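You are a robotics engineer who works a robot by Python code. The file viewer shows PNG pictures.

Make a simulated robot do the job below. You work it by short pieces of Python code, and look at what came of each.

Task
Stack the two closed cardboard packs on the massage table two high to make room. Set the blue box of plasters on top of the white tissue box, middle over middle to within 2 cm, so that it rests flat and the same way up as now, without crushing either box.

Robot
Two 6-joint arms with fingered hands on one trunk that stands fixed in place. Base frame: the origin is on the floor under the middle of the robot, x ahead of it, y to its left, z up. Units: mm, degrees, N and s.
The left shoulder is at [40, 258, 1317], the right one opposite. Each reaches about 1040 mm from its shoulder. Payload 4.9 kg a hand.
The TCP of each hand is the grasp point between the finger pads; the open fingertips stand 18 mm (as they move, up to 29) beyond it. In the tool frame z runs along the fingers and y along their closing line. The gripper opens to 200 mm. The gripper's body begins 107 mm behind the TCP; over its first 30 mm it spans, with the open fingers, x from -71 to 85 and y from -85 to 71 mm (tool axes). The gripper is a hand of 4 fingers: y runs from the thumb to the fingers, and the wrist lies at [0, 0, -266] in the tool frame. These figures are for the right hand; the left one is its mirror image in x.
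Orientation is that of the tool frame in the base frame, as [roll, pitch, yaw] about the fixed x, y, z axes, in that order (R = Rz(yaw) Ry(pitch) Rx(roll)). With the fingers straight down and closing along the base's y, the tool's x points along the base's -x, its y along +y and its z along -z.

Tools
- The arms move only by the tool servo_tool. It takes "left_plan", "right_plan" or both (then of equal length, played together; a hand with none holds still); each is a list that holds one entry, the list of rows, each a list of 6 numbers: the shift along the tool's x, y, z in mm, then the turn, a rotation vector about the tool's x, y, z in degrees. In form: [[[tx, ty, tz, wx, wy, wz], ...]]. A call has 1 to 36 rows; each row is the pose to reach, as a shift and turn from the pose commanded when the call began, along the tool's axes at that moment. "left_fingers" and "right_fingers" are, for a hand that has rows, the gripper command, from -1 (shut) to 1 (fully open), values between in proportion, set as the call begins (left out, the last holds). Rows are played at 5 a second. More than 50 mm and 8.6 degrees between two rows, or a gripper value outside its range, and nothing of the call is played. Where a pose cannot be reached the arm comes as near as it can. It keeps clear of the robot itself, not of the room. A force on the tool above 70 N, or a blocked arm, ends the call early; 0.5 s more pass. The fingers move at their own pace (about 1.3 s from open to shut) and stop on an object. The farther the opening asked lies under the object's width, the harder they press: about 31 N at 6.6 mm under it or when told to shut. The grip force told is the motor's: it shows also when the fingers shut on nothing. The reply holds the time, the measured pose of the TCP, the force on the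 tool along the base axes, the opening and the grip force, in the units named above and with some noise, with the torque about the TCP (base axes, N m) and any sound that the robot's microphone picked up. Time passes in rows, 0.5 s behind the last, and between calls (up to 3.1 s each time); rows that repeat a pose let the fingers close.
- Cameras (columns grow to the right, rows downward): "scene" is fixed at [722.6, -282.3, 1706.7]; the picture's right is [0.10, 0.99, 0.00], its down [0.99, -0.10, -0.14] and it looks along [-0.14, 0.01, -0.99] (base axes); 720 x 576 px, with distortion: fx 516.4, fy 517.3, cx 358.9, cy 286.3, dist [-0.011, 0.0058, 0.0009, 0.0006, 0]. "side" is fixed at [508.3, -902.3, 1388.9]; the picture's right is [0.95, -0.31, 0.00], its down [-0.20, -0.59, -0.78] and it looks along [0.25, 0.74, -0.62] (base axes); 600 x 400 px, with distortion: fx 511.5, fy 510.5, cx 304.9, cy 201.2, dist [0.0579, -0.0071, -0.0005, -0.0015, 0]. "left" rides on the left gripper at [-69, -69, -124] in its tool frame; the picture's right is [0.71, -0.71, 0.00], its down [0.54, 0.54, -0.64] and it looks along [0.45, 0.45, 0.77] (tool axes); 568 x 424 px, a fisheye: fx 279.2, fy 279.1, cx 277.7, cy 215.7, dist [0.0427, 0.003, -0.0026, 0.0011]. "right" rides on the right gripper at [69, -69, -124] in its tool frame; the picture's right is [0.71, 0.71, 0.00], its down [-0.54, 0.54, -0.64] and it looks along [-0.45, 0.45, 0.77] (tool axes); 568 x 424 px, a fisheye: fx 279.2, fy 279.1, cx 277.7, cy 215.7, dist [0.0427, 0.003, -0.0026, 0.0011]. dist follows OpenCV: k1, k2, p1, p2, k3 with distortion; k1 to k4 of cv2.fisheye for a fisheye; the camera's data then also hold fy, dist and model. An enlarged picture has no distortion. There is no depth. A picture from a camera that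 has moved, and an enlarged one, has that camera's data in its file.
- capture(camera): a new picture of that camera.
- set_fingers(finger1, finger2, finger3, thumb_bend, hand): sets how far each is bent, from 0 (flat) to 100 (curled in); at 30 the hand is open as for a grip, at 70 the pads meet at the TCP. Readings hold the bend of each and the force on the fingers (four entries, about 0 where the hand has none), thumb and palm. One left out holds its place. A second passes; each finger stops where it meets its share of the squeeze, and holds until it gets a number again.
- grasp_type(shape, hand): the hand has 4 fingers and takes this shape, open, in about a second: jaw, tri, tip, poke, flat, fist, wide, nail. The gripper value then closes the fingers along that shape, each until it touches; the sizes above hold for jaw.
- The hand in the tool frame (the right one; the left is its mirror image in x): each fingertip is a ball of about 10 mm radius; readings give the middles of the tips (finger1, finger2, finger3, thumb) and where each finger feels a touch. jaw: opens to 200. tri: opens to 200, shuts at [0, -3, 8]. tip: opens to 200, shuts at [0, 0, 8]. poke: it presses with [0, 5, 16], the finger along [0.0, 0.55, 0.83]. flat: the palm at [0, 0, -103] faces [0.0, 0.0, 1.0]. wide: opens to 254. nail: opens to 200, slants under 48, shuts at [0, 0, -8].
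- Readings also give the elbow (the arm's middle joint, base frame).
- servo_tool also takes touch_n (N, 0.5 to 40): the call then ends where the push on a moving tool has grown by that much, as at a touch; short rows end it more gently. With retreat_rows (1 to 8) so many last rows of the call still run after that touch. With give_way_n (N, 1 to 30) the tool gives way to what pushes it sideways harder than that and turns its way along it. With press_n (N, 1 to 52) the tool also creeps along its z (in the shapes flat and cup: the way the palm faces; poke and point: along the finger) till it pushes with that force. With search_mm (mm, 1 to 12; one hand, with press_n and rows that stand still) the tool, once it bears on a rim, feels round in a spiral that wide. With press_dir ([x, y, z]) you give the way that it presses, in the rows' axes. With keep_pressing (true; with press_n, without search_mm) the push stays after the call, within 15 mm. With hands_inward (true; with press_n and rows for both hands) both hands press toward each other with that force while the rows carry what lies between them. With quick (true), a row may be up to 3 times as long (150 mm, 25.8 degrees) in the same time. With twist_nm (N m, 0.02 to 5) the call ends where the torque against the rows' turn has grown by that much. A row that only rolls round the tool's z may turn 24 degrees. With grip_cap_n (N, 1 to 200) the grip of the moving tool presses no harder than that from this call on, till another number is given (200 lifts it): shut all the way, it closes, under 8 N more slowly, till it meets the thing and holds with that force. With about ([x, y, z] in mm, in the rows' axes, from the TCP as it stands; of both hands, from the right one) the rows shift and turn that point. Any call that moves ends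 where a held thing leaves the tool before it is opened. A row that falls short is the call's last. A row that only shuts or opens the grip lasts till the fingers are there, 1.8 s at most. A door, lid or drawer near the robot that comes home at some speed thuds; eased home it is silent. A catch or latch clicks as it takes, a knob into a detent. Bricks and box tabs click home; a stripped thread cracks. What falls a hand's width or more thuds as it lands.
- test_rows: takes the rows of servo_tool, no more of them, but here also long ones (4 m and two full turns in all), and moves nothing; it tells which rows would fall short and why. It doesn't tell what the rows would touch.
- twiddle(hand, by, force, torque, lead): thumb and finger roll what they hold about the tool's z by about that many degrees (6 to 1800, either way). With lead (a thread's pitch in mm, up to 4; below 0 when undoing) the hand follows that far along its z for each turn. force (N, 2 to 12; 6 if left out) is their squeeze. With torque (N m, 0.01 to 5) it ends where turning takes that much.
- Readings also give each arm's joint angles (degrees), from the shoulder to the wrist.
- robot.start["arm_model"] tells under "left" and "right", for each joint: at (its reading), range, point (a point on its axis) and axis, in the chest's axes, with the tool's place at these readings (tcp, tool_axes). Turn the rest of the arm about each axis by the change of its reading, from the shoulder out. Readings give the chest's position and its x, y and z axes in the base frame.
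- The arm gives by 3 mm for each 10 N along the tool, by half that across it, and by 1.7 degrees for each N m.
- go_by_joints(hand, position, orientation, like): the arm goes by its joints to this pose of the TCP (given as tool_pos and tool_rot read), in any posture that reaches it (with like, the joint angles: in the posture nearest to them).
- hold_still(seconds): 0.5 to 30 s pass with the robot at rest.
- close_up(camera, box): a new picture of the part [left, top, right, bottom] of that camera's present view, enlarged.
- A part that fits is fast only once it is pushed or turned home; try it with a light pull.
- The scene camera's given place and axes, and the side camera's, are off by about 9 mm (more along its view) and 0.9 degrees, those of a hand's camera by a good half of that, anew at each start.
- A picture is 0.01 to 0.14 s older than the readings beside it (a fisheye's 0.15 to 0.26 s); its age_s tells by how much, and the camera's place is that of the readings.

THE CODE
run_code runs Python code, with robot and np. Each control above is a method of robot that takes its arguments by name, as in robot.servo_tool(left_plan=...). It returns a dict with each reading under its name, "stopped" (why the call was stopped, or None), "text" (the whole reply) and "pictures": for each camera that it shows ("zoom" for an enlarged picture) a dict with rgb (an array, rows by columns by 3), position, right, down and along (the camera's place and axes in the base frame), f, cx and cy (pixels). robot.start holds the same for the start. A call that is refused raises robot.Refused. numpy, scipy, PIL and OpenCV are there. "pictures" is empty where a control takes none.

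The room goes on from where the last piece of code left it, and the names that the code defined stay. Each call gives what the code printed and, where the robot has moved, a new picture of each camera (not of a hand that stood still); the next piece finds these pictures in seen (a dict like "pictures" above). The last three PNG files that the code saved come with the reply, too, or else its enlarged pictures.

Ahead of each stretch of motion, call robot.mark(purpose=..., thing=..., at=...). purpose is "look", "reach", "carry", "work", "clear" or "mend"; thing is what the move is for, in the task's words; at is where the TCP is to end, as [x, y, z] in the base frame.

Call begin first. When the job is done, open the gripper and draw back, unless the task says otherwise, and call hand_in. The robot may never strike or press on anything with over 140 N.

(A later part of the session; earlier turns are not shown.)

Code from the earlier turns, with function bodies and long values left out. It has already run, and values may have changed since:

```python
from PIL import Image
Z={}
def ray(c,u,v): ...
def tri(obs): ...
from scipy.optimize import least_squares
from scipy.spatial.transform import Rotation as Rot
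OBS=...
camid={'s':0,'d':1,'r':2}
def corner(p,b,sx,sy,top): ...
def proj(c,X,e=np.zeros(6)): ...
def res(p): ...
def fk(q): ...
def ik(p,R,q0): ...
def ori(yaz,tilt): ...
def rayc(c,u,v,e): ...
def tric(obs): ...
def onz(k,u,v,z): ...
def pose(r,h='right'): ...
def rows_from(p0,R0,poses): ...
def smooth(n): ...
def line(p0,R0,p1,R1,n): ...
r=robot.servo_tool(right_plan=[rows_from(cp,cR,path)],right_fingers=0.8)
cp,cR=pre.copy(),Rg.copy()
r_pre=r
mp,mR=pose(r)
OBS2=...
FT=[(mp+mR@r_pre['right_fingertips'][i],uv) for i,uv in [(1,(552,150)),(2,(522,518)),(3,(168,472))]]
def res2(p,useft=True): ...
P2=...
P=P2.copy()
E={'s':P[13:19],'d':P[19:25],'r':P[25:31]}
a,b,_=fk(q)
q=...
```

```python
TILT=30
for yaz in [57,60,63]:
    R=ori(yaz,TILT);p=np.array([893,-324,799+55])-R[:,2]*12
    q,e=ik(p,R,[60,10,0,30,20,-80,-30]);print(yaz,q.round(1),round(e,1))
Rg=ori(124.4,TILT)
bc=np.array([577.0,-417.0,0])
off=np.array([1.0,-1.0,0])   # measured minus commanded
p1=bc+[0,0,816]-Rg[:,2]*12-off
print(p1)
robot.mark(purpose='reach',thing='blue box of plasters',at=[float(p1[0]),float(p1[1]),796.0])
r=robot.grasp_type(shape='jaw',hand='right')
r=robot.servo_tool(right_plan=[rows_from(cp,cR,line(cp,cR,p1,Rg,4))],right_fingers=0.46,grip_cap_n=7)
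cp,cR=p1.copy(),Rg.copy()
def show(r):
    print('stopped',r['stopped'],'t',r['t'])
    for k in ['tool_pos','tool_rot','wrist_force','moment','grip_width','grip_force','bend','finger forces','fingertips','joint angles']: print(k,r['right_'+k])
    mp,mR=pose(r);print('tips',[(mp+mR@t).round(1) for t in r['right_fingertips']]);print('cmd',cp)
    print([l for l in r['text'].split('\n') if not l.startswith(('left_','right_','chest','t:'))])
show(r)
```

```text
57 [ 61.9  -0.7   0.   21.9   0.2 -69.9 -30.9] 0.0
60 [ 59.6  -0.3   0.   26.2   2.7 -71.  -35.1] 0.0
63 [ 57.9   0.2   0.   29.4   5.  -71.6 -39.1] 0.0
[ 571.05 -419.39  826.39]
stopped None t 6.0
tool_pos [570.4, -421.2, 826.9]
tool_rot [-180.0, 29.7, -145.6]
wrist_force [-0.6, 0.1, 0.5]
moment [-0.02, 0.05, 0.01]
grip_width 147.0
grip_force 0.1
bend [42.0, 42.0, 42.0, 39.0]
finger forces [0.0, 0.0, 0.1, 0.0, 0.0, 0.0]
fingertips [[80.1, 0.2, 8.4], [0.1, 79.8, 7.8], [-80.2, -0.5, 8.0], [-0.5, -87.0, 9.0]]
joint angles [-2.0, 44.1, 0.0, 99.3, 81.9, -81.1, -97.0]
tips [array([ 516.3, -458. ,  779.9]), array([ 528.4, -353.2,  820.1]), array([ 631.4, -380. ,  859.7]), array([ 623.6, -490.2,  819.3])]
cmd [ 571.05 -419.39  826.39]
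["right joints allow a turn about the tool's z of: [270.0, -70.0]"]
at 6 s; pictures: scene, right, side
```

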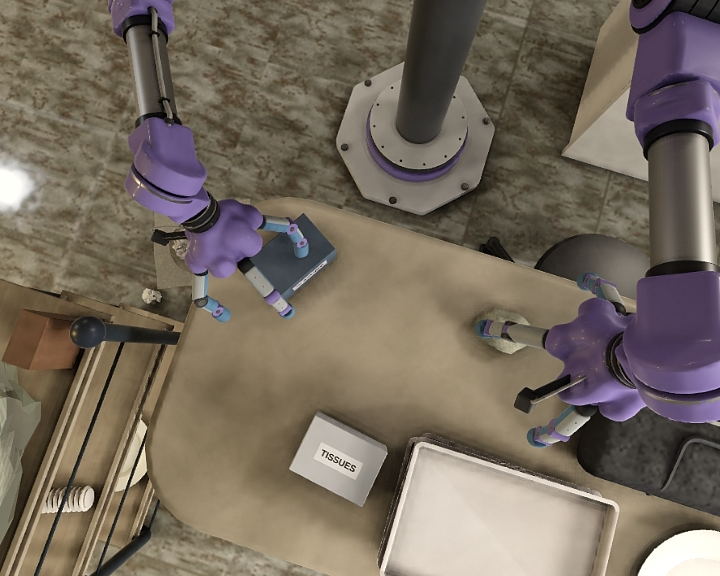

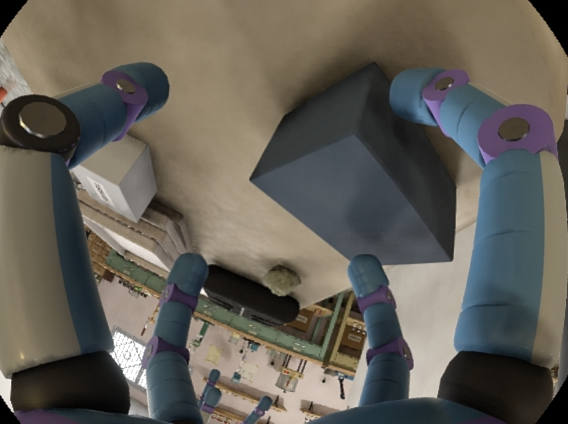

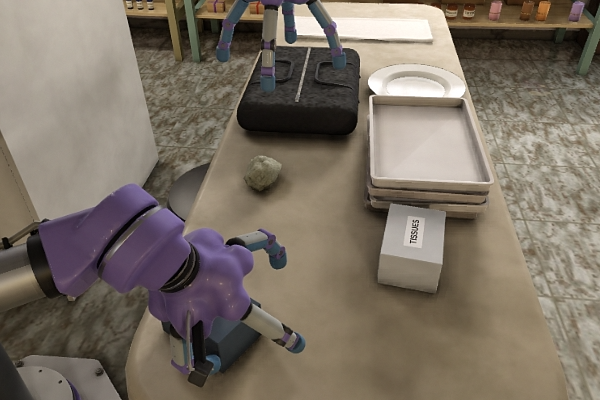

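```python
r_1=r
Z['sb3']=robot.close_up(camera='scene',box=[220,195,360,330])['pictures']['zoom']
Z['rb3']=robot.close_up(camera='right',box=[235,50,470,285])['pictures']['zoom']
Z['db3']=robot.close_up(camera='side',box=[150,250,320,400])['pictures']['zoom']
for k in ['sb3','rb3','db3']:
    print(k,{a:(b if a!='rgb' else b.shape) for a,b in Z[k].items()})
    Image.fromarray(Z[k]['rgb']).save(k+'.png')
```

```text
sb3 {'position': array([ 722.6, -282.3, 1706.7]), 'right': array([0.1 , 0.99, 0.  ]), 'down': array([ 0.99, -0.1 , -0.14]), 'along': array([-0.14,  0.01, -0.99]), 'f': 2213.1, 'cx': 655.6, 'cy': 391.4, 'age_s': 0.036, 'rgb': (579, 720, 3)}
rb3 {'position': array([ 510.4, -547. ,  899.3]), 'right': array([-0.91,  0.24, -0.35]), 'down': array([-0.18,  0.53,  0.83]), 'along': array([ 0.38,  0.81, -0.44]), 'f': 522.6, 'cx': 89.7, 'cy': 412.8, 'age_s': 0.238, 'rgb': (568, 568, 3)}
db3 {'position': array([ 508.3, -902.3, 1388.9]), 'right': array([ 0.95, -0.31,  0.  ]), 'down': array([-0.2 , -0.59, -0.78]), 'along': array([ 0.25,  0.74, -0.62]), 'f': 1358.0, 'cx': 484.0, 'cy': -129.1, 'age_s': 0.05, 'rgb': (396, 600, 3)}
at 6 s; pictures: sb3.png, rb3.png, db3.png
```

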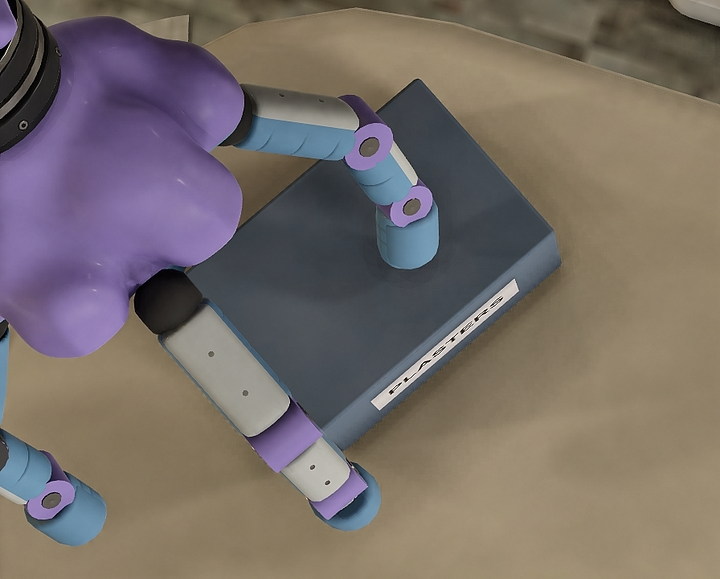

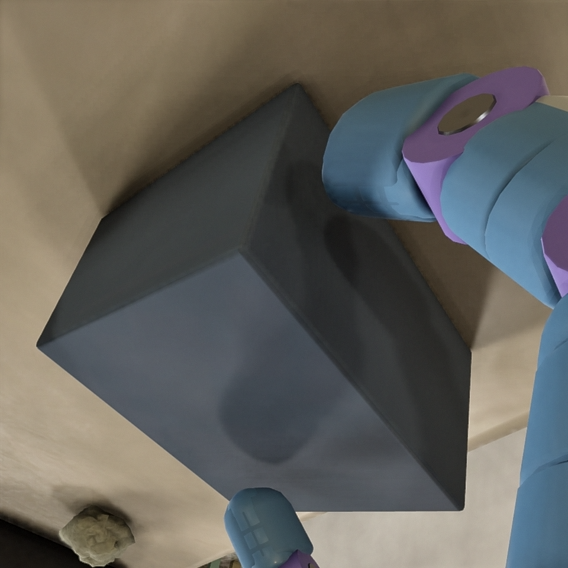

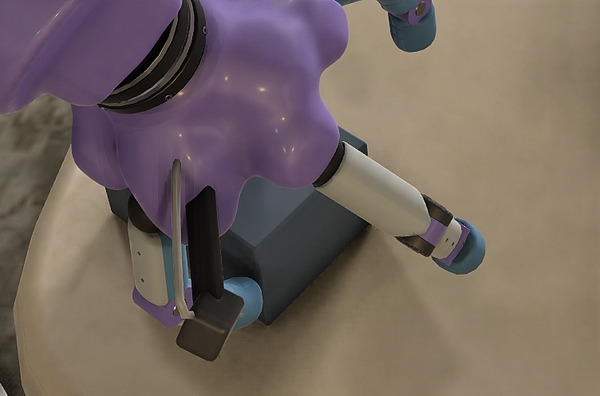

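```python
OB3=[(-1,-1,1,[('sb3',418,78),('rb3',465,511)]),(-1,1,1,[('sb3',554,230)]),(-1,1,0,[('sb3',562,263),('db3',369,222)]),
(1,-1,1,[('rb3',242,248),('db3',254,248)]),(1,-1,0,[('rb3',298,82),('db3',267,325)]),(1,1,1,[('rb3',36,346)]),(1,1,0,[('rb3',103,217)]),(-1,-1,0,[('rb3',472,351)])]
```

```text
at 6 s; pictures: none, as the robot has not moved
```

```python
OB3=[(-1,-1,1,[('sb3',418,78),('rb3',465,511)]),(-1,1,1,[('sb3',554,230)]),(-1,1,0,[('sb3',562,263)]),(1,1,0,[('db3',369,222),('rb3',103,217)]),
(1,-1,1,[('rb3',242,248),('db3',254,248)]),(1,-1,0,[('rb3',298,82),('db3',267,325)]),(1,1,1,[('rb3',36,346)]),(-1,-1,0,[('rb3',472,351)])]
def res3(p,pr=False):
    r=list(res2(p[:37]));pp_=p.copy();pp_[1:4]=p[37:40]
    for sx,sy,top,ob in OB3:
        X=corner(pp_,'b',sx,sy,top)
        for k,u,v in ob:
            i=camid[k[0]];e=p[13+6*i:19+6*i].copy()
            if k=='rb3': e=e+p[40:46]
            d=proj(Z[k],X,e)-[u,v]
            if pr: print(k,sx,sy,top,d)
            r+=list(d/2.0)
    r+=list(p[40:43]/0.7)+list(p[43:46]/0.15)
    return np.array(r)
S=least_squares(res3,np.r_[P,528,-368,-55,np.zeros(6)],loss='soft_l1',f_scale=2);P3=S.x
res3(P3,True);print(P3[:13],P3[37:]);print(P3[13:37].reshape(4,6));print(S.cost)
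print(np.sqrt(np.diag(np.linalg.inv(S.jac.T@S.jac)))[[0,7,8,37,38,39]])
a=robot.close_up(camera='scene',box=[220,195,360,330])['pictures']['zoom']
print(np.abs(a['rgb'].astype(float)-Z['sb3']['rgb']).mean())
```

```text
sb3 -1 -1 1 [-1.04 -0.17]
rb3 -1 -1 1 [-0.92 -1.65]
sb3 -1 1 1 [-0.5   0.88]
sb3 -1 1 0 [-2.37 -0.39]
db3 1 1 0 [ 4.21 -0.18]
rb3 1 1 0 [1.65 1.68]
rb3 1 -1 1 [1.93 1.72]
db3 1 -1 1 [1.11 1.2 ]
rb3 1 -1 0 [-0.09  0.68]
db3 1 -1 0 [2.1  2.41]
rb3 1 1 1 [2.72 1.1 ]
rb3 -1 -1 0 [-1.47 -0.58]
[ 730.14  579.7  -416.95  -55.41  128.88   87.82   69.62  893.64 -324.39   57.21  138.41   98.86   69.07] [ 529.02 -368.89  -55.05    6.16    2.47    1.7     0.2    -0.09   -0.03]
[[ 6.8  -2.43 -2.84  0.27 -0.42 -0.53]
 [-0.34 -1.58  7.86 -0.48  0.28 -0.24]
 [-0.55  2.35 11.78 -0.23  0.03  0.16]
 [-1.78 -0.8  -1.65 -0.49  0.35 -0.29]]
64.95540675972285
[3.4  2.36 2.19 1.29 1.51 0.32]
0.8309041770613446
at 6 s; pictures: 029_zoom.png
```

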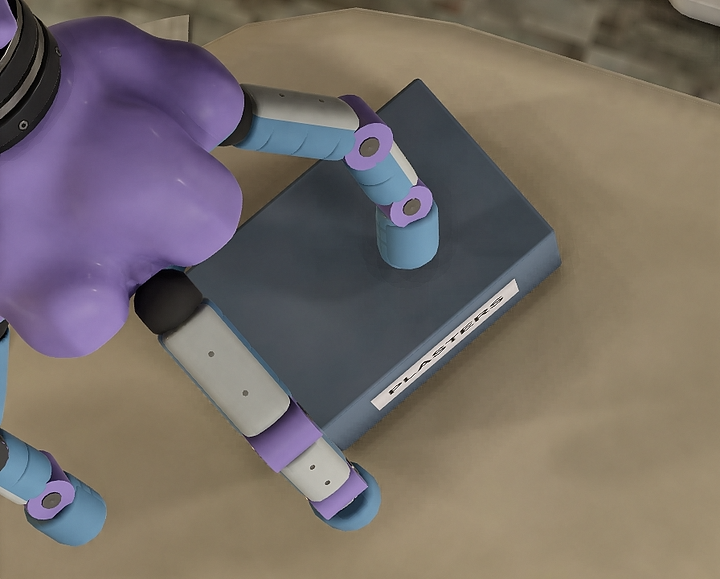

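```python
r=robot.hold_still(seconds=0.5);show(r);r_2=r
Z['sb4']=robot.close_up(camera='scene',box=[220,195,360,330])['pictures']['zoom']
Z['rb4']=robot.close_up(camera='right',box=[235,50,470,285])['pictures']['zoom']
Z['db4']=robot.close_up(camera='side',box=[150,250,320,400])['pictures']['zoom']
for k in ['sb4','rb4','db4']:
    print(k,Z[k]['position'],Z[k]['f'],Z[k]['cx'],Z[k]['cy'],np.abs(Z[k]['rgb'].astype(float)-Z[k[:2]+'3']['rgb']).mean())
    Image.fromarray(Z[k]['rgb']).save(k+'.png')
```

```text
stopped None t 6.5
tool_pos [570.3, -421.3, 826.8]
tool_rot [-179.9, 29.7, -145.6]
wrist_force [0.3, 0.0, -0.9]
moment [-0.03, -0.01, -0.02]
grip_width 145.3
grip_force 0.1
bend [41.0, 41.0, 41.0, 41.0]
finger forces [0.0, 0.1, 0.1, 0.0, 0.1, 0.0]
fingertips [[83.2, -0.1, 8.2], [0.6, 82.1, 8.1], [-82.8, 0.0, 7.8], [0.0, -82.6, 8.0]]
joint angles [-2.0, 44.1, 0.0, 99.3, 81.8, -81.1, -97.0]
tips [array([ 514.1, -459.9,  778.5]), array([ 526.9, -351.6,  819.3]), array([ 632.8, -378.5,  861. ]), array([ 620.2, -487.3,  820. ])]
cmd [ 571.05 -419.39  826.39]
[]
sb4 [ 722.6 -282.3 1706.7] 2213.1 655.6 391.4 2.097750751615173
rb4 [ 510.3 -546.9  899.3] 522.6 89.7 412.8 12.389793278450043
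db4 [ 508.3 -902.3 1388.9] 1358.0 484.0 -129.1 2.0341582491582493
at 7 s; pictures: scene, side, sb4.png, rb4.png, db4.png
```

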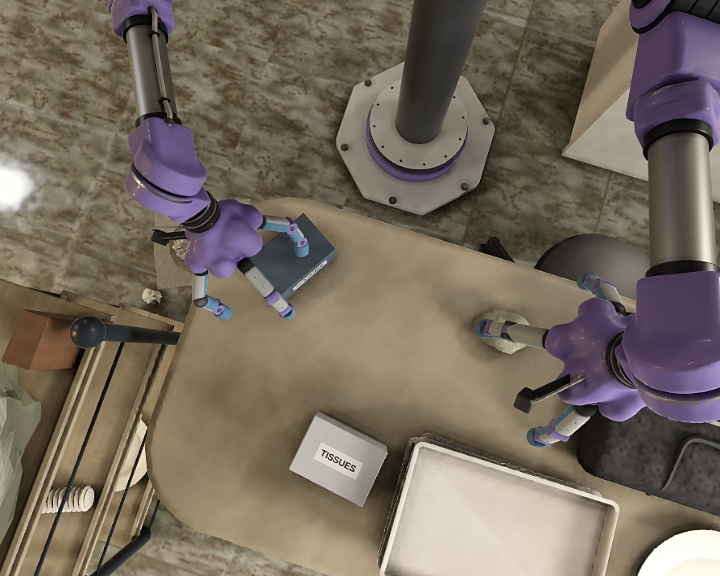

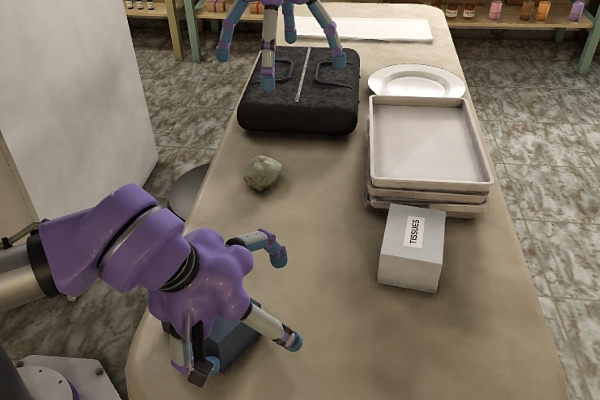

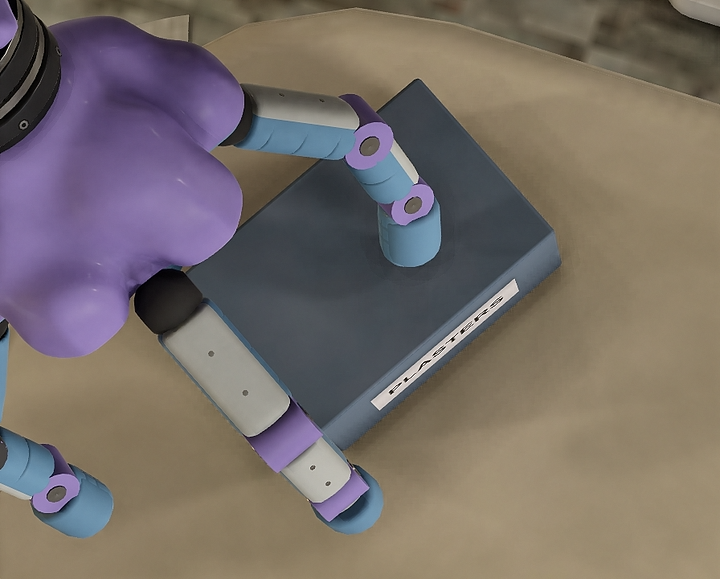

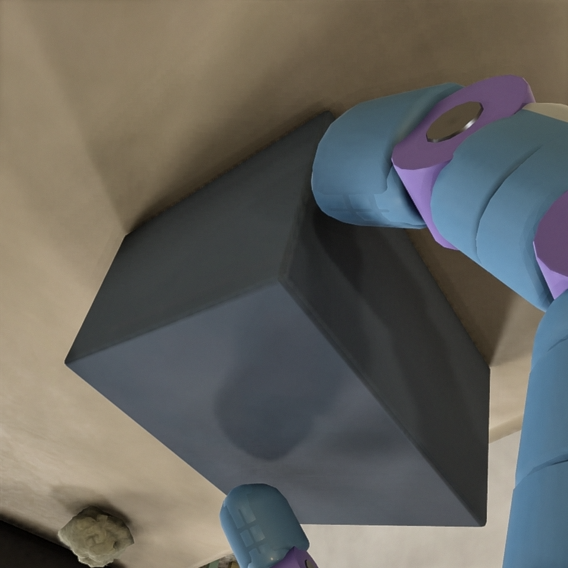

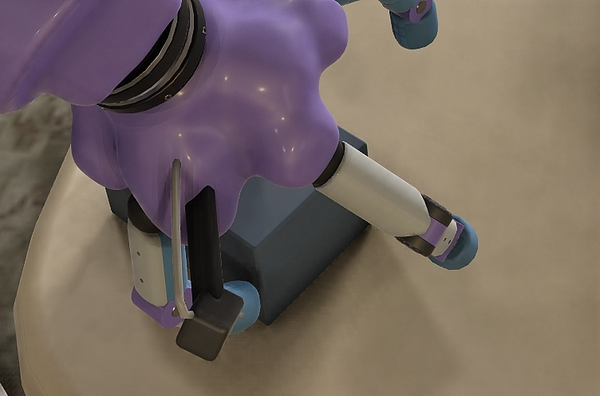

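```python
OB3=[(-1,-1,1,[('sb4',418,78),('rb4',487,526)]),(-1,1,1,[('sb4',554,230)]),(-1,1,0,[('sb4',562,263)]),(1,1,0,[('db4',369,222),('rb4',125,235)]),
(1,-1,1,[('rb4',282,277),('db4',254,248)]),(1,-1,0,[('rb4',330,110),('db4',267,325)]),(1,1,1,[('rb4',64,362)]),(-1,-1,0,[('rb4',490,368)])]
def res3(p,pr=False):
    r=list(res2(p[:37]));pp_=p.copy();pp_[1:4]=p[37:40]
    for sx,sy,top,ob in OB3:
        X=corner(pp_,'b',sx,sy,top)
        for k,u,v in ob:
            i=camid[k[0]];e=p[13+6*i:19+6*i].copy()
            if k=='rb4': e=e+p[40:46]
            d=proj(Z[k],X,e)-[u,v]
            if pr: print(k,sx,sy,top,d)
            r+=list(d/2.0)
    r+=list(p[40:43]/0.7)+list(p[43:46]/0.15)
    return np.array(r)
S=least_squares(res3,np.r_[P,528,-368,-55,np.zeros(6)],loss='soft_l1',f_scale=2);P3=S.x
res3(P3,True);print(P3[:13],P3[37:]);print(P3[13:37].reshape(4,6));print(S.cost)
print(np.sqrt(np.diag(np.linalg.inv(S.jac.T@S.jac)))[[0,7,8,37,38,39]])
mp,mR=pose(r_2)
bc=np.array([P3[37],P3[38],0]);a=np.radians(P3[39]);bl=np.array([np.cos(a),np.sin(a),0]);bs=np.array([-np.sin(a),np.cos(a),0])
for t in r_2['right_fingertips']:
    X=mp+mR@t;print('long,short,z',(X-bc)@bl,(X-bc)@bs,X[2]-P3[0])
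```

```text
sb4 -1 -1 1 [ 0.56 -1.09]
rb4 -1 -1 1 [-1.09 -0.39]
sb4 -1 1 1 [0.42 0.4 ]
sb4 -1 1 0 [-1.48 -0.6 ]
db4 1 1 0 [ 3.2  -0.47]
rb4 1 1 0 [2.23 0.29]
rb4 1 -1 1 [0.77 0.35]
db4 1 -1 1 [-0.68  0.99]
rb4 1 -1 0 [-1.85 -0.7 ]
db4 1 -1 0 [0.39 1.75]
rb4 1 1 1 [1.73 1.32]
rb4 -1 -1 0 [-0.81 -0.53]
[ 729.71  577.05 -417.05  -55.31  129.25   88.25   69.49  891.95 -323.6    57.29  138.97   99.29   69.22] [ 525.48 -368.17  -55.24    0.17    0.1     0.65    0.02    0.02    0.04]
[[ 7.71 -2.47 -5.96  0.1  -0.39 -0.49]
 [-1.71 -1.31  4.24 -0.5   0.37 -0.21]
 [-0.7   0.2   8.92 -0.19 -0.04  0.23]
 [-0.13  0.14 -0.75 -0.18  0.26 -0.49]]
30.077875255823223
[2.69 2.01 2.14 0.91 1.42 0.31]
long,short,z 68.88963633124284 -61.679326070856575 48.74083548383055
long,short,z -12.859798363502252 10.604022852240174 89.62796543387049
long,short,z 69.68979096623467 82.31322066477625 131.33427491546286
long,short,z 151.83861269911793 9.902844229414217 90.2617966314815
at 7 s; pictures: none, as the robot has not moved
```

```python
P=P3[:37].copy();E={'s':P[13:19],'d':P[19:25],'r':P[25:31]}
tips=[mp+mR@t for t in r_2['right_fingertips']];mid=(tips[1]+tips[3])/2
d=bc-mid;d[2]=0;print(d)
Rg=ori(124.7,30)
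p2=cp+d
path=line(cp,cR,p2,Rg,4)
path=[(p+np.array([0,0,h]),R) for (p,R),h in zip(path,[3,4,2,0])]
robot.mark(purpose='mend',thing='blue box of plasters',at=[float(p2[0]),float(p2[1]),792.0])
r=robot.servo_tool(right_plan=[rows_from(cp,cR,path)])
cp,cR=p2.copy(),Rg.copy();show(r);r_3=r
mp,mR=pose(r)
for t in r['right_fingertips']:
    X=mp+mR@t;print('long,short,z',(X-bc)@bl,(X-bc)@bs,X[2]-P3[0])
Z['rb5']=robot.close_up(camera='right',box=[150,0,450,280])['pictures']['zoom']
from PIL import ImageDraw
def overlay(k,boxes,fn=None):
    im=Image.fromarray(Z[k]['rgb']).copy();dr=ImageDraw.Draw(im)
    for pv,b in boxes:
        for sx in(-1,1):
            for sy in(-1,1):
                for t in(0,1):
                    u,v=proj(Z[k],corner(pv,b,sx,sy,t),E[k[0]]);dr.ellipse([u-3,v-3,u+3,v+3],outline=(255,0,0) if t else (255,255,0))
    im.save(fn or k+'.png')
PB=P.copy();PB[1:4]=P3[37:40]
overlay('rb5',[(PB,'b')])
```

```text
[-48.04  51.24   0.  ]
stopped None t 7.8
tool_pos [525.1, -368.5, 825.1]
tool_rot [-179.9, 29.9, -145.5]
wrist_force [0.5, -0.4, 0.2]
moment [0.03, -0.03, 0.01]
grip_width 145.6
grip_force 0.2
bend [41.0, 41.0, 41.0, 41.0]
finger forces [0.0, 0.0, 0.0, 0.0, 0.0, 0.1]
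fingertips [[83.2, -0.1, 8.2], [-0.2, 82.7, 8.4], [-82.8, 0.0, 7.8], [0.0, -82.6, 8.0]]
joint angles [-10.7, 44.8, 0.0, 110.8, 76.6, -78.2, -89.6]
tips [array([ 469.1, -407.1,  776.5]), array([ 481.9, -297.8,  817.8]), array([ 587.5, -325.7,  859.6]), array([ 575.1, -434.4,  818.3])]
cmd [ 523.01 -368.15  826.39]
["right joints allow a turn about the tool's z of: [260.0, -80.0]"]
long,short,z -0.1384069347908788 -68.54301045925727 46.803041502569954
long,short,z -82.61018518385691 4.300671309816949 88.07826189886487
long,short,z 0.40912775293254977 75.16153426647969 129.89861317118778
long,short,z 82.68485294248843 3.0384510376616825 88.57542464341736
at 8 s; pictures: scene, right, side, rb5.png
```

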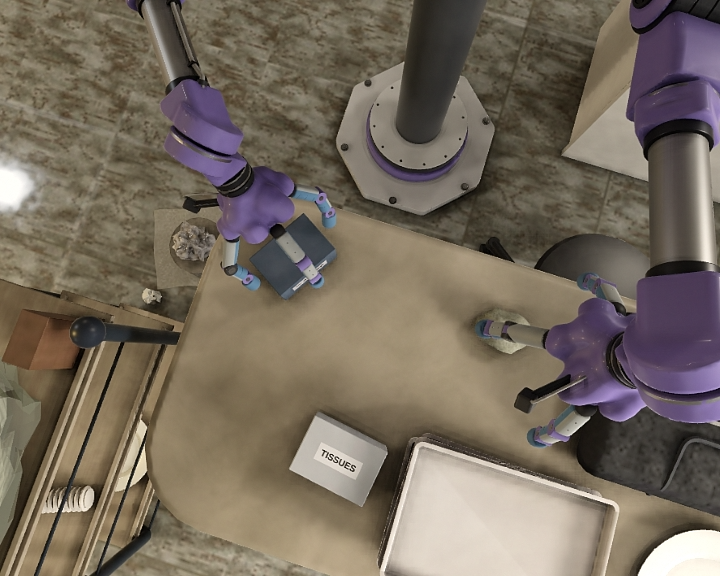

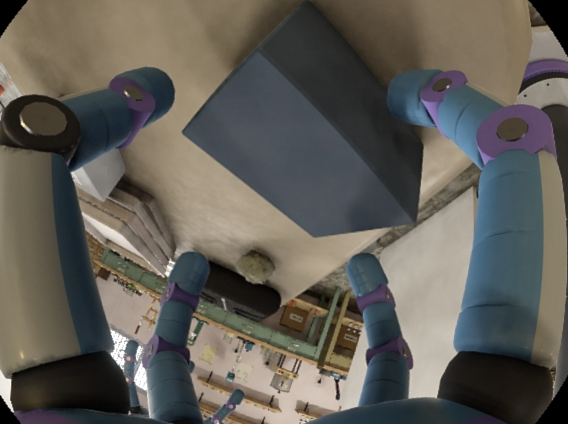

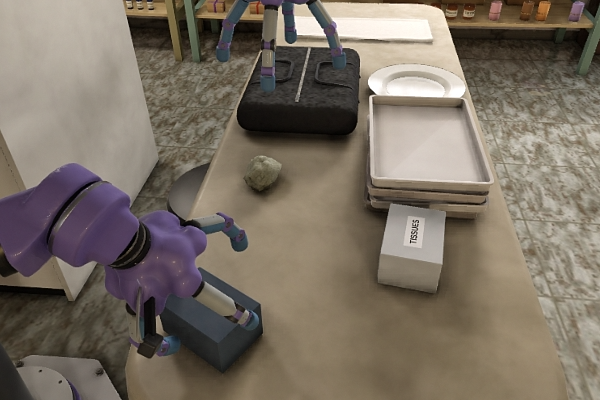

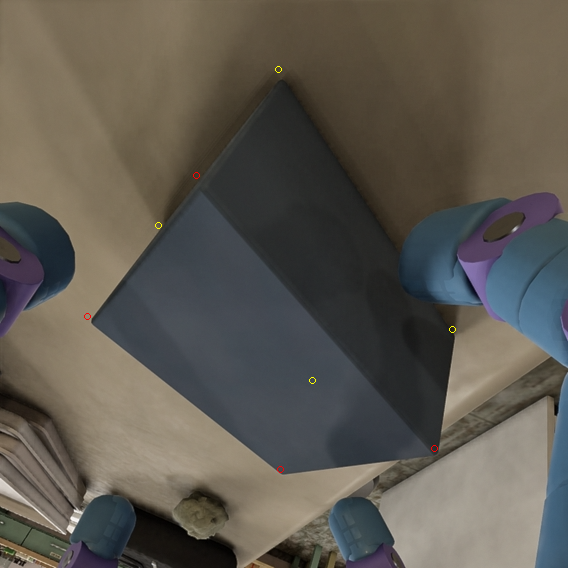

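```python
p3=cp-3.0*bs+[0,0,-33.0]
robot.mark(purpose='reach',thing='blue box of plasters',at=[float(x) for x in p3])
r=robot.servo_tool(right_plan=[rows_from(cp,cR,line(cp,cR,p3,Rg,5))],touch_n=2.5)
cp=p3.copy();show(r);r_4=r
mp,mR=pose(r)
for t in r['right_fingertips']:
    X=mp+mR@t;print('long,short,z',(X-bc)@bl,(X-bc)@bs,X[2]-P3[0])
Z['rb6']=robot.close_up(camera='right',box=[130,30,470,330])['pictures']['zoom'];overlay('rb6',[(PB,'b')])
Z['db6']=robot.close_up(camera='side',box=[130,250,300,390])['pictures']['zoom'];overlay('db6',[(PB,'b')])
```

```text
stopped None t 9.6
tool_pos [521.3, -372.3, 791.9]
tool_rot [-180.0, 29.8, -145.5]
wrist_force [0.0, 0.1, -0.4]
moment [0.03, 0.0, -0.02]
grip_width 145.6
grip_force 0.0
bend [41.0, 41.0, 41.0, 41.0]
finger forces [0.0, 0.0, 0.0, 0.0, 0.0, 0.1]
fingertips [[83.2, -0.1, 8.2], [-0.2, 82.7, 8.4], [-82.8, 0.0, 7.8], [0.0, -82.6, 8.0]]
joint angles [-11.2, 41.0, 0.0, 107.3, 74.0, -76.3, -94.4]
tips [array([ 465.2, -411. ,  743.4]), array([ 478. , -301.7,  784.7]), array([ 583.7, -329.4,  826.3]), array([ 571.4, -438.1,  785. ])]
cmd [ 520.54 -369.86  793.39]
["right joints allow a turn about the tool's z of: [260.0, -70.0]"]
long,short,z 0.802390582747007 -73.91592808557593 13.721702387350888
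long,short,z -81.66986234573505 -1.072134881124506 54.995777646375245
long,short,z 1.3512760642212147 69.9333351605497 96.56648609927277
long,short,z 83.62677634058524 -2.1901143405861405 55.243489035517314
at 10 s; pictures: scene, right, side, rb6.png, db6.png
```

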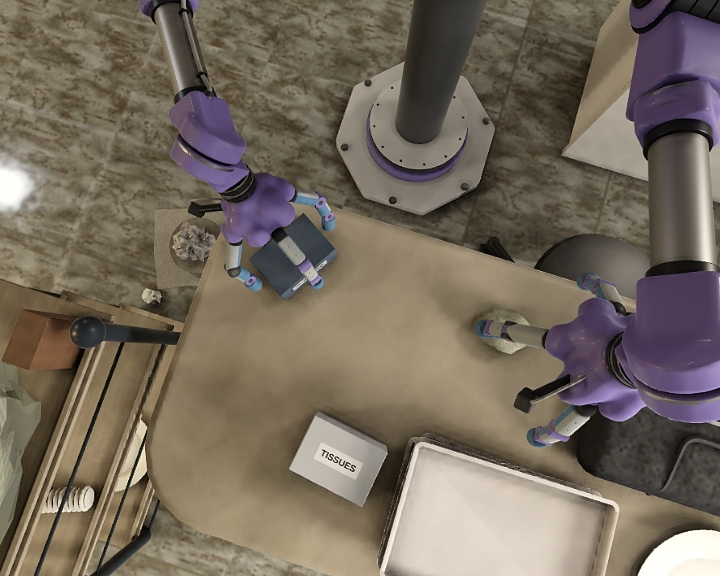

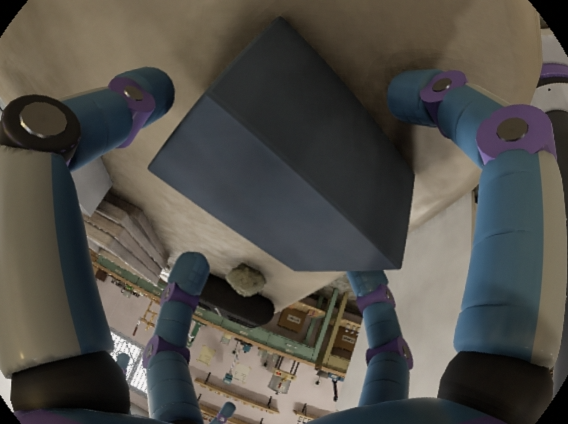

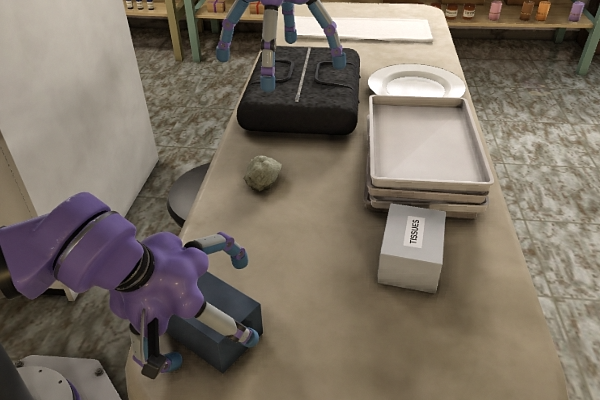

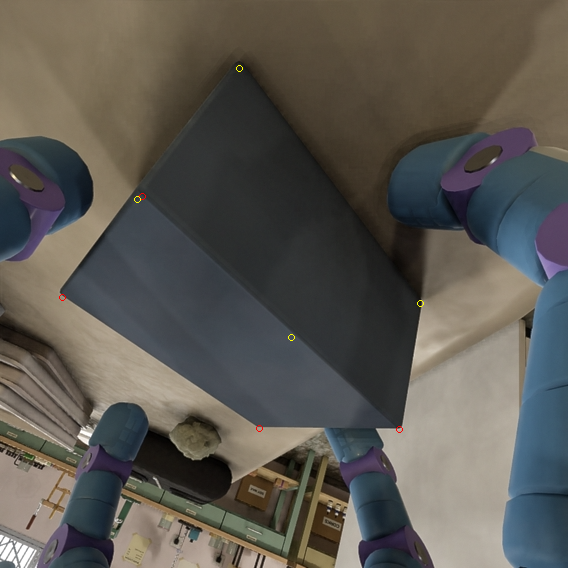

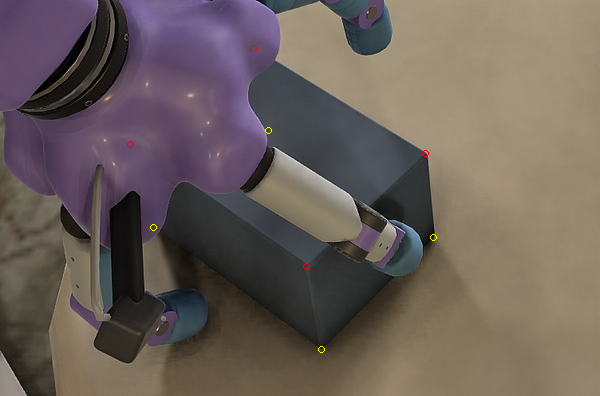

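```python
r=robot.servo_tool(right_plan=[[[0,0,0,0,0,0]]*3],right_fingers=0.2,grip_cap_n=7)
show(r);r_5=r
mp,mR=pose(r)
for t in r['right_fingertips']:
    X=mp+mR@t;print('long,short,z',(X-bc)@bl,(X-bc)@bs,X[2]-P3[0])
Z['rb7']=robot.close_up(camera='right',box=[130,30,470,330])['pictures']['zoom'];overlay('rb7',[(PB,'b')])
```

```text
stopped None t 11.6
tool_pos [521.3, -372.3, 792.1]
tool_rot [-180.0, 29.8, -145.6]
wrist_force [-0.4, -0.1, 0.8]
moment [0.02, 0.03, 0.01]
grip_width 121.8
grip_force 5.5
bend [48.0, 46.0, 48.0, 44.0]
finger forces [0.0, 2.4, 0.1, 0.0, 2.2, 0.1]
fingertips [[65.0, -0.3, 8.2], [0.2, 68.7, 8.2], [-65.1, 0.1, 8.2], [-0.5, -74.8, 7.3]]
joint angles [-11.2, 41.0, 0.0, 107.3, 74.1, -76.4, -94.4]
tips [array([ 478.3, -402.1,  752.7]), array([ 485.7, -313.4,  784.9]), array([ 571.2, -338. ,  817.3]), array([ 566.9, -431.7,  786. ])]
cmd [ 520.54 -369.86  793.39]
["right joints allow a turn about the tool's z of: [260.0, -70.0]"]
long,short,z 0.9822958066271757 -58.123691584655454 22.966628478052485
long,short,z -67.66456383327753 -1.4619172563934517 55.170541152638066
long,short,z 1.2885981502653991 54.77288699415051 87.62294080773745
long,short,z 75.83362987700836 -2.1995166540374416 56.2994118333894
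at 12 s; pictures: scene, right, side, rb7.png
```

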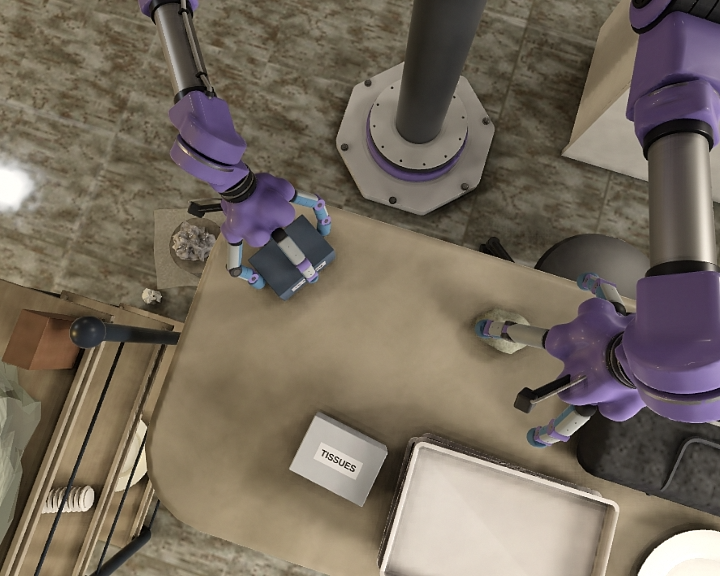

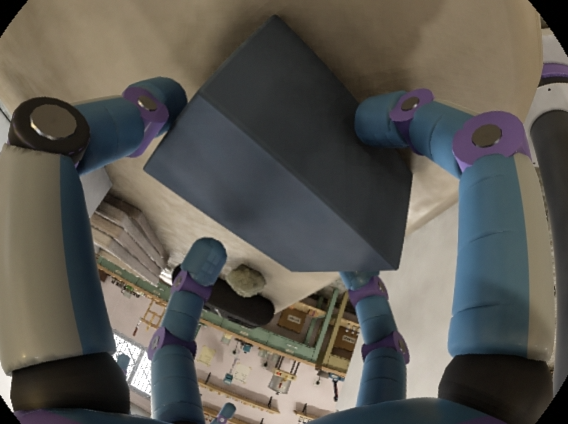

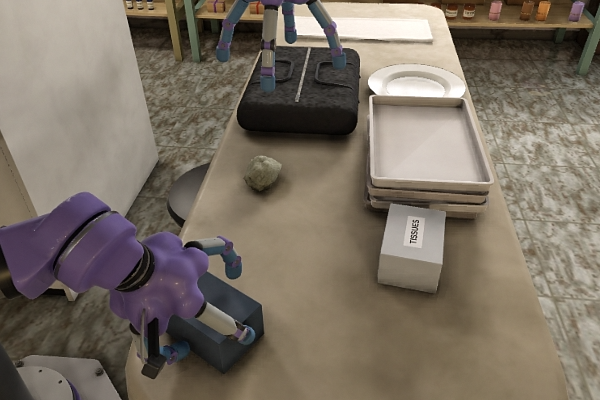

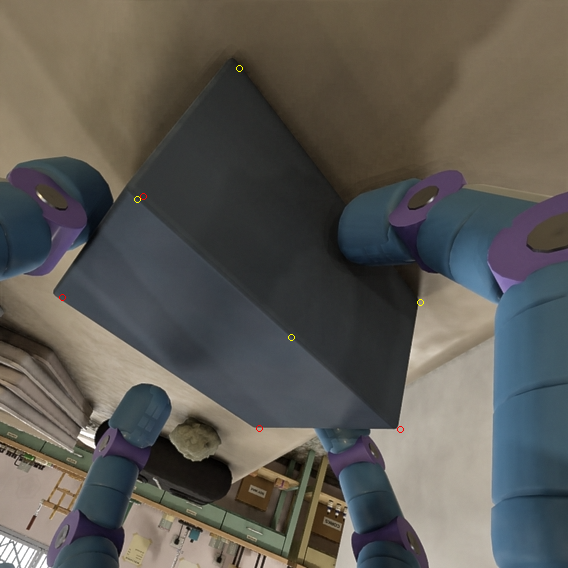

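```python
p4=cp+[0,0,24.0]
robot.mark(purpose='carry',thing='blue box of plasters',at=[888.0,-321.0,861.0])
path=[(cp+[0,0,h],Rg) for h in [0,0,2,7,15,24]]
r=robot.servo_tool(right_plan=[rows_from(cp,cR,path)],right_fingers=0.19,grip_cap_n=14)
cp=p4.copy();show(r);r_6=r
Z['rb8']=robot.close_up(camera='right',box=[130,30,470,330])['pictures']['zoom']
PL=PB.copy();PL[0]+=pose(r)[0][2]-792.1;PL[1:3]+=3*bl[:2]
overlay('rb8',[(PL,'b')])
Z['db8']=robot.close_up(camera='side',box=[130,250,300,390])['pictures']['zoom'];overlay('db8',[(PL,'b')])
```

```text
stopped None t 13.3
tool_pos [521.1, -371.9, 816.7]
tool_rot [-179.9, 29.7, -145.5]
wrist_force [0.5, -0.4, -1.3]
moment [-0.04, 0.01, 0.04]
grip_width 115.9
grip_force 3.0
bend [51.0, 47.0, 53.0, 44.0]
finger forces [1.3, 8.2, 0.0, 0.0, 8.4, 0.0]
fingertips [[57.6, 0.2, 7.1], [-1.0, 68.4, 8.4], [-53.6, -0.2, 7.1], [-0.5, -74.8, 7.3]]
joint angles [-11.3, 44.5, 0.0, 110.0, 76.2, -77.2, -90.9]
tips [array([ 482.7, -398.1,  782. ]), array([ 486.6, -312.7,  809.8]), array([ 562.5, -343.7,  837.1]), array([ 566.8, -431.3,  810.7])]
cmd [ 520.54 -369.86  817.39]
["right joints allow a turn about the tool's z of: [260.0, -80.0]"]
at 13 s; pictures: scene, right, side, rb8.png, db8.png
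```

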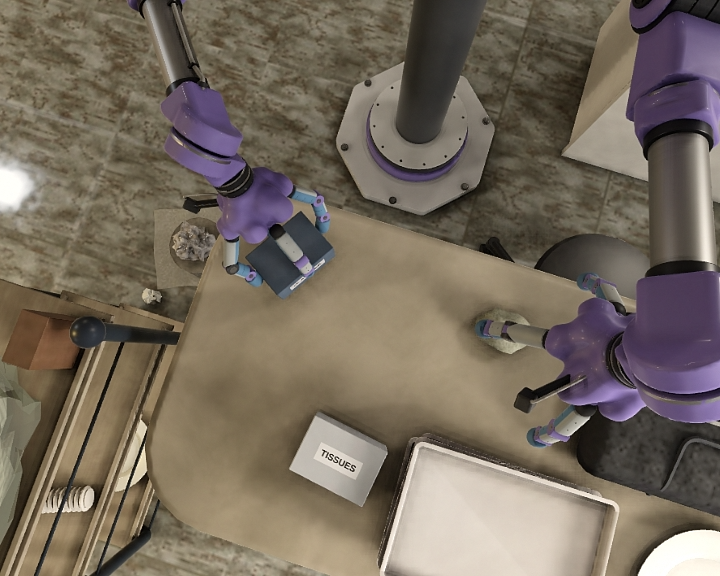

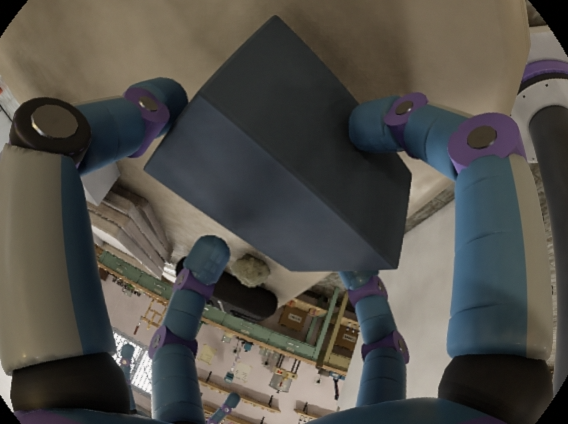

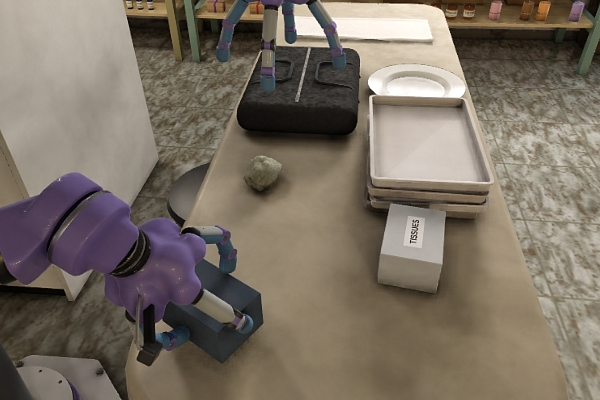

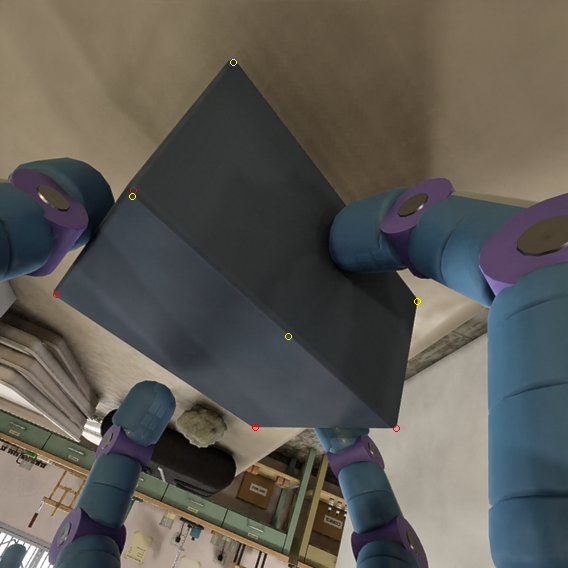

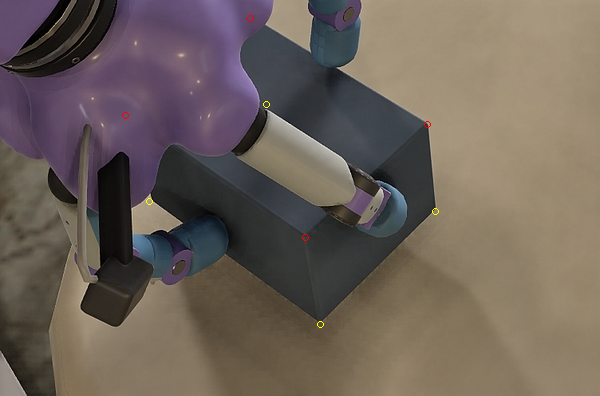

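```python
mp,mR=pose(r_6)
def Rz(a): return Rot.from_euler('z',a,degrees=True).as_matrix()
box_p=np.array([PL[1],PL[2],PL[0]]);box_R=Rz(PL[3])     # bottom centre
in_p=mR.T@(box_p-mp);in_R=mR.T@box_R
tis=np.array([P[7],P[8],P[0]+P[12]]);print('tissue top',tis,P[9])
dyaw=(58.5-180)-PL[3];print(dyaw)
Rp=Rz(dyaw)@Rg
pp=tis-(Rz(dyaw)@mR)@in_p;print('place TCP',pp)
print(ik(pp,Rp,[60,10,0,30,20,-80,-30]))
hover=pp+[0,0,20]
n=16;s=smooth(n);path=[]
for si in s:
    # rise first, then level, then sink to the hover height
    z=cp[2]+(hover[2]-cp[2])*si+ 62*np.sin(np.pi*si**0.75)
    xy=cp[:2]+(hover[:2]-cp[:2])*si
    path.append((np.r_[xy,z],Rz(dyaw*si)@Rg))
rows=rows_from(cp,cR,path)
prev=cp
for p,R in path: print(p.round(0),round(np.linalg.norm(p-prev)),end=' | ');prev=p
t=robot.test_rows(right_plan=[rows_from(cp,cR,path+[(pp-[0,0,8],Rp)])]);print(t['text'])
assert 'every row is in reach' in t['text']
robot.mark(purpose='carry',thing='blue box of plasters',at=[float(x) for x in pp])
r=robot.servo_tool(right_plan=[rows])
cp,cR=hover.copy(),Rp.copy();show(r);r_7=r
```

```text
tissue top [ 891.95 -323.6   798.94] 57.28781669160421
-66.25845252706223
place TCP [ 888.33 -318.53  861.32]
(array([ 61.33,  -0.7 ,   0.  ,  22.5 ,   0.69, -69.43, -32.75]), np.float64(5.134784365559975e-13))
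[ 534. -368.  836.] 23 | [ 551. -366.  852.] 24 | [ 572. -363.  867.] 26 | [ 595. -359.  881.] 27 | [ 621. -356.  892.] 28 | [ 648. -352.  901.] 29 | [ 676. -348.  906.] 29 | [ 704. -344.  909.] 29 | [ 733. -340.  908.] 29 | [ 761. -336.  906.] 28 | [ 788. -333.  902.] 28 | [ 814. -329.  898.] 26 | [ 837. -326.  893.] 24 | [ 857. -323.  888.] 21 | [ 875. -320.  884.] 18 | [ 888. -319.  881.] 14 | every row is in reach
right fingertips at the last pose, as now bent (base frame): [[849.0, -295.0, 818.0], [929.0, -264.0, 846.0], [932.0, -346.0, 874.0], [853.0, -385.0, 846.0]]
stopped None t 17.1
tool_pos [889.1, -318.6, 881.2]
tool_rot [-179.9, 30.0, 148.8]
wrist_force [0.3, 0.1, -0.8]
moment [0.04, 0.04, 0.0]
grip_width 120.6
grip_force 9.0
bend [49.0, 46.0, 49.0, 44.0]
finger forces [0.1, 3.7, 0.1, 0.0, 3.8, 0.1]
fingertips [[63.3, 0.0, 8.5], [0.6, 68.6, 8.6], [-62.6, -0.4, 8.4], [-0.5, -74.8, 7.3]]
joint angles [59.8, -0.6, 0.0, 28.4, 3.2, -74.4, -32.9]
tips [array([ 845.8, -292.4,  842.2]), array([ 927.9, -261.9,  873.3]), array([ 938.8, -349.2,  905.2]), array([ 853.8, -384.7,  875.2])]
cmd [ 888.33 -318.53  881.32]
["right joints allow a turn about the tool's z of: [200.0, -140.0]"]
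at 17 s; pictures: scene, right, side
```

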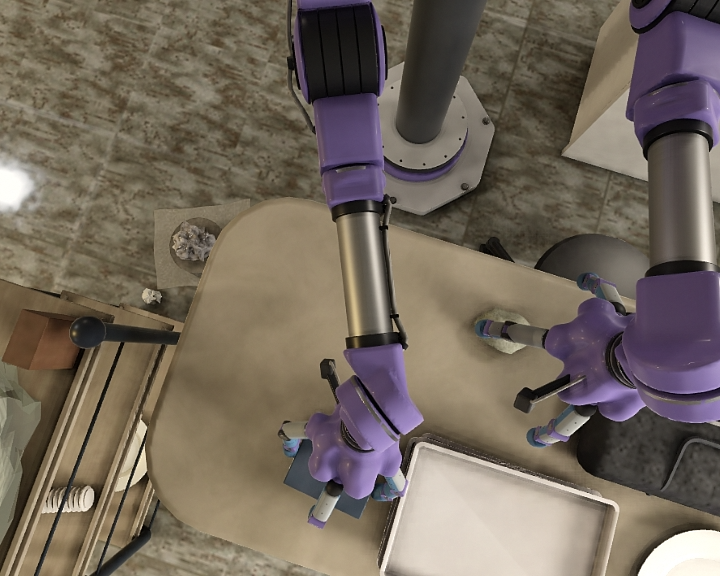

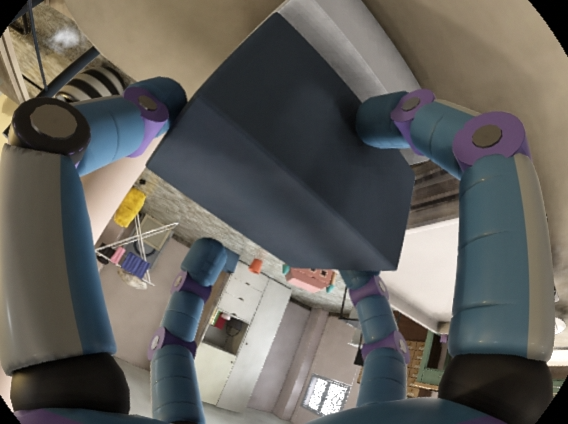

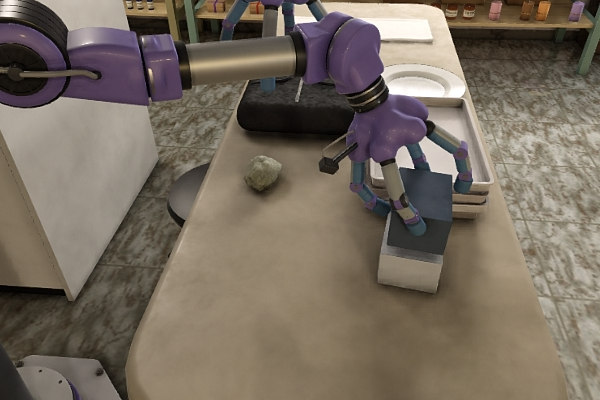

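```python
mp,mR=pose(r_7)
PH=P.copy();bp=mp+mR@in_p;bR=mR@in_R
PH[0]=bp[2];PH[1:3]=bp[:2];PH[3]=np.degrees(np.arctan2(bR[1,0],bR[0,0]));print(PH[:4])
Z['r9']=robot.close_up(camera='right',box=[130,0,460,300])['pictures']['zoom'];overlay('r9',[(PH,'b'),(P,'t')])
Z['d9']=robot.close_up(camera='side',box=[350,160,480,300])['pictures']['zoom'];overlay('d9',[(PH,'b'),(P,'t')])
Z['s9']=robot.close_up(camera='scene',box=[270,410,410,535])['pictures']['zoom'];overlay('s9',[(PH,'b'),(P,'t')])
```

```text
[ 818.85  893.04 -323.8  -120.94]
at 17 s; pictures: r9.png, d9.png, s9.png
```

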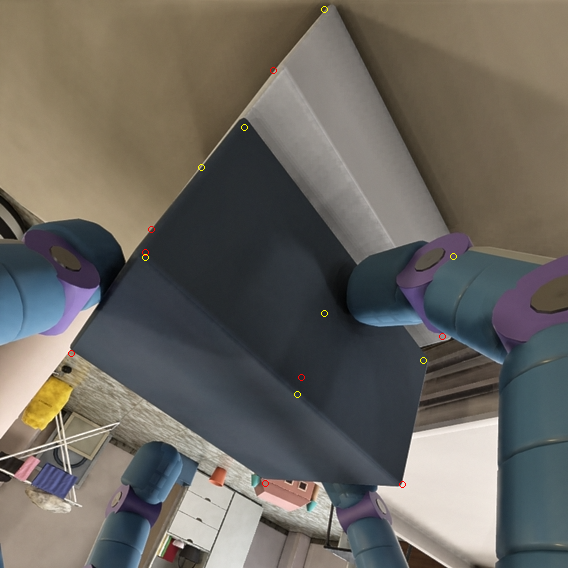

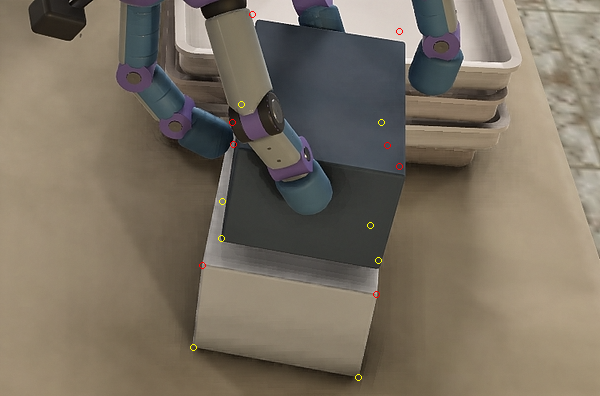

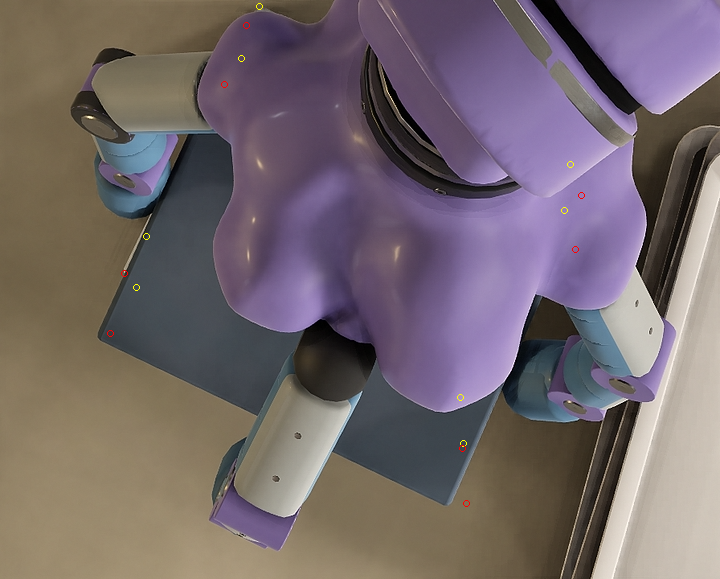

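```python
ob=[('d9',403,175,1),('d9',406,41,1),('d9',257,20,1),('d9',222,243,0),('d9',381,268,0),('s9',98,339,1),('s9',449,506,1)]
def assign(pv,b,ob):
    out=[]
    for k,u,v,t in ob:
        c=min([(np.linalg.norm(proj(Z[k],corner(pv,b,sx,sy,t),E[k[0]])-[u,v]),sx,sy) for sx in(-1,1) for sy in(-1,1)])
        out.append((k,u,v,c[1],c[2],t))
    return out
A=assign(PH,'b',ob);c0=np.array([PH[1],PH[2],PH[0]])
def f(x):
    r=[]
    for k,u,v,sx,sy,t in A:
        X=c0+x[:3]+Rot.from_rotvec(np.radians(x[3:])).apply(corner(PH,'b',sx,sy,t)-c0)
        r+=list(proj(Z[k],X,E[k[0]])-[u,v])
    return np.array(r)
s=least_squares(f,np.zeros(6));print(s.x,s.fun)
print('blue bottom centre',c0+s.x[:3],'tissue top',tis)
```

```text
[-0.87 -4.73 -1.47  0.14  1.79 -0.24] [ 1.9  -0.67 -0.63  0.07  1.28 -0.06  1.45 -0.46 -0.63  1.12 -1.07 -2.03  1.79  0.2 ]
blue bottom centre [ 892.17 -328.54  817.38] tissue top [ 891.95 -323.6   798.94]
at 17 s; pictures: none, as the robot has not moved
```

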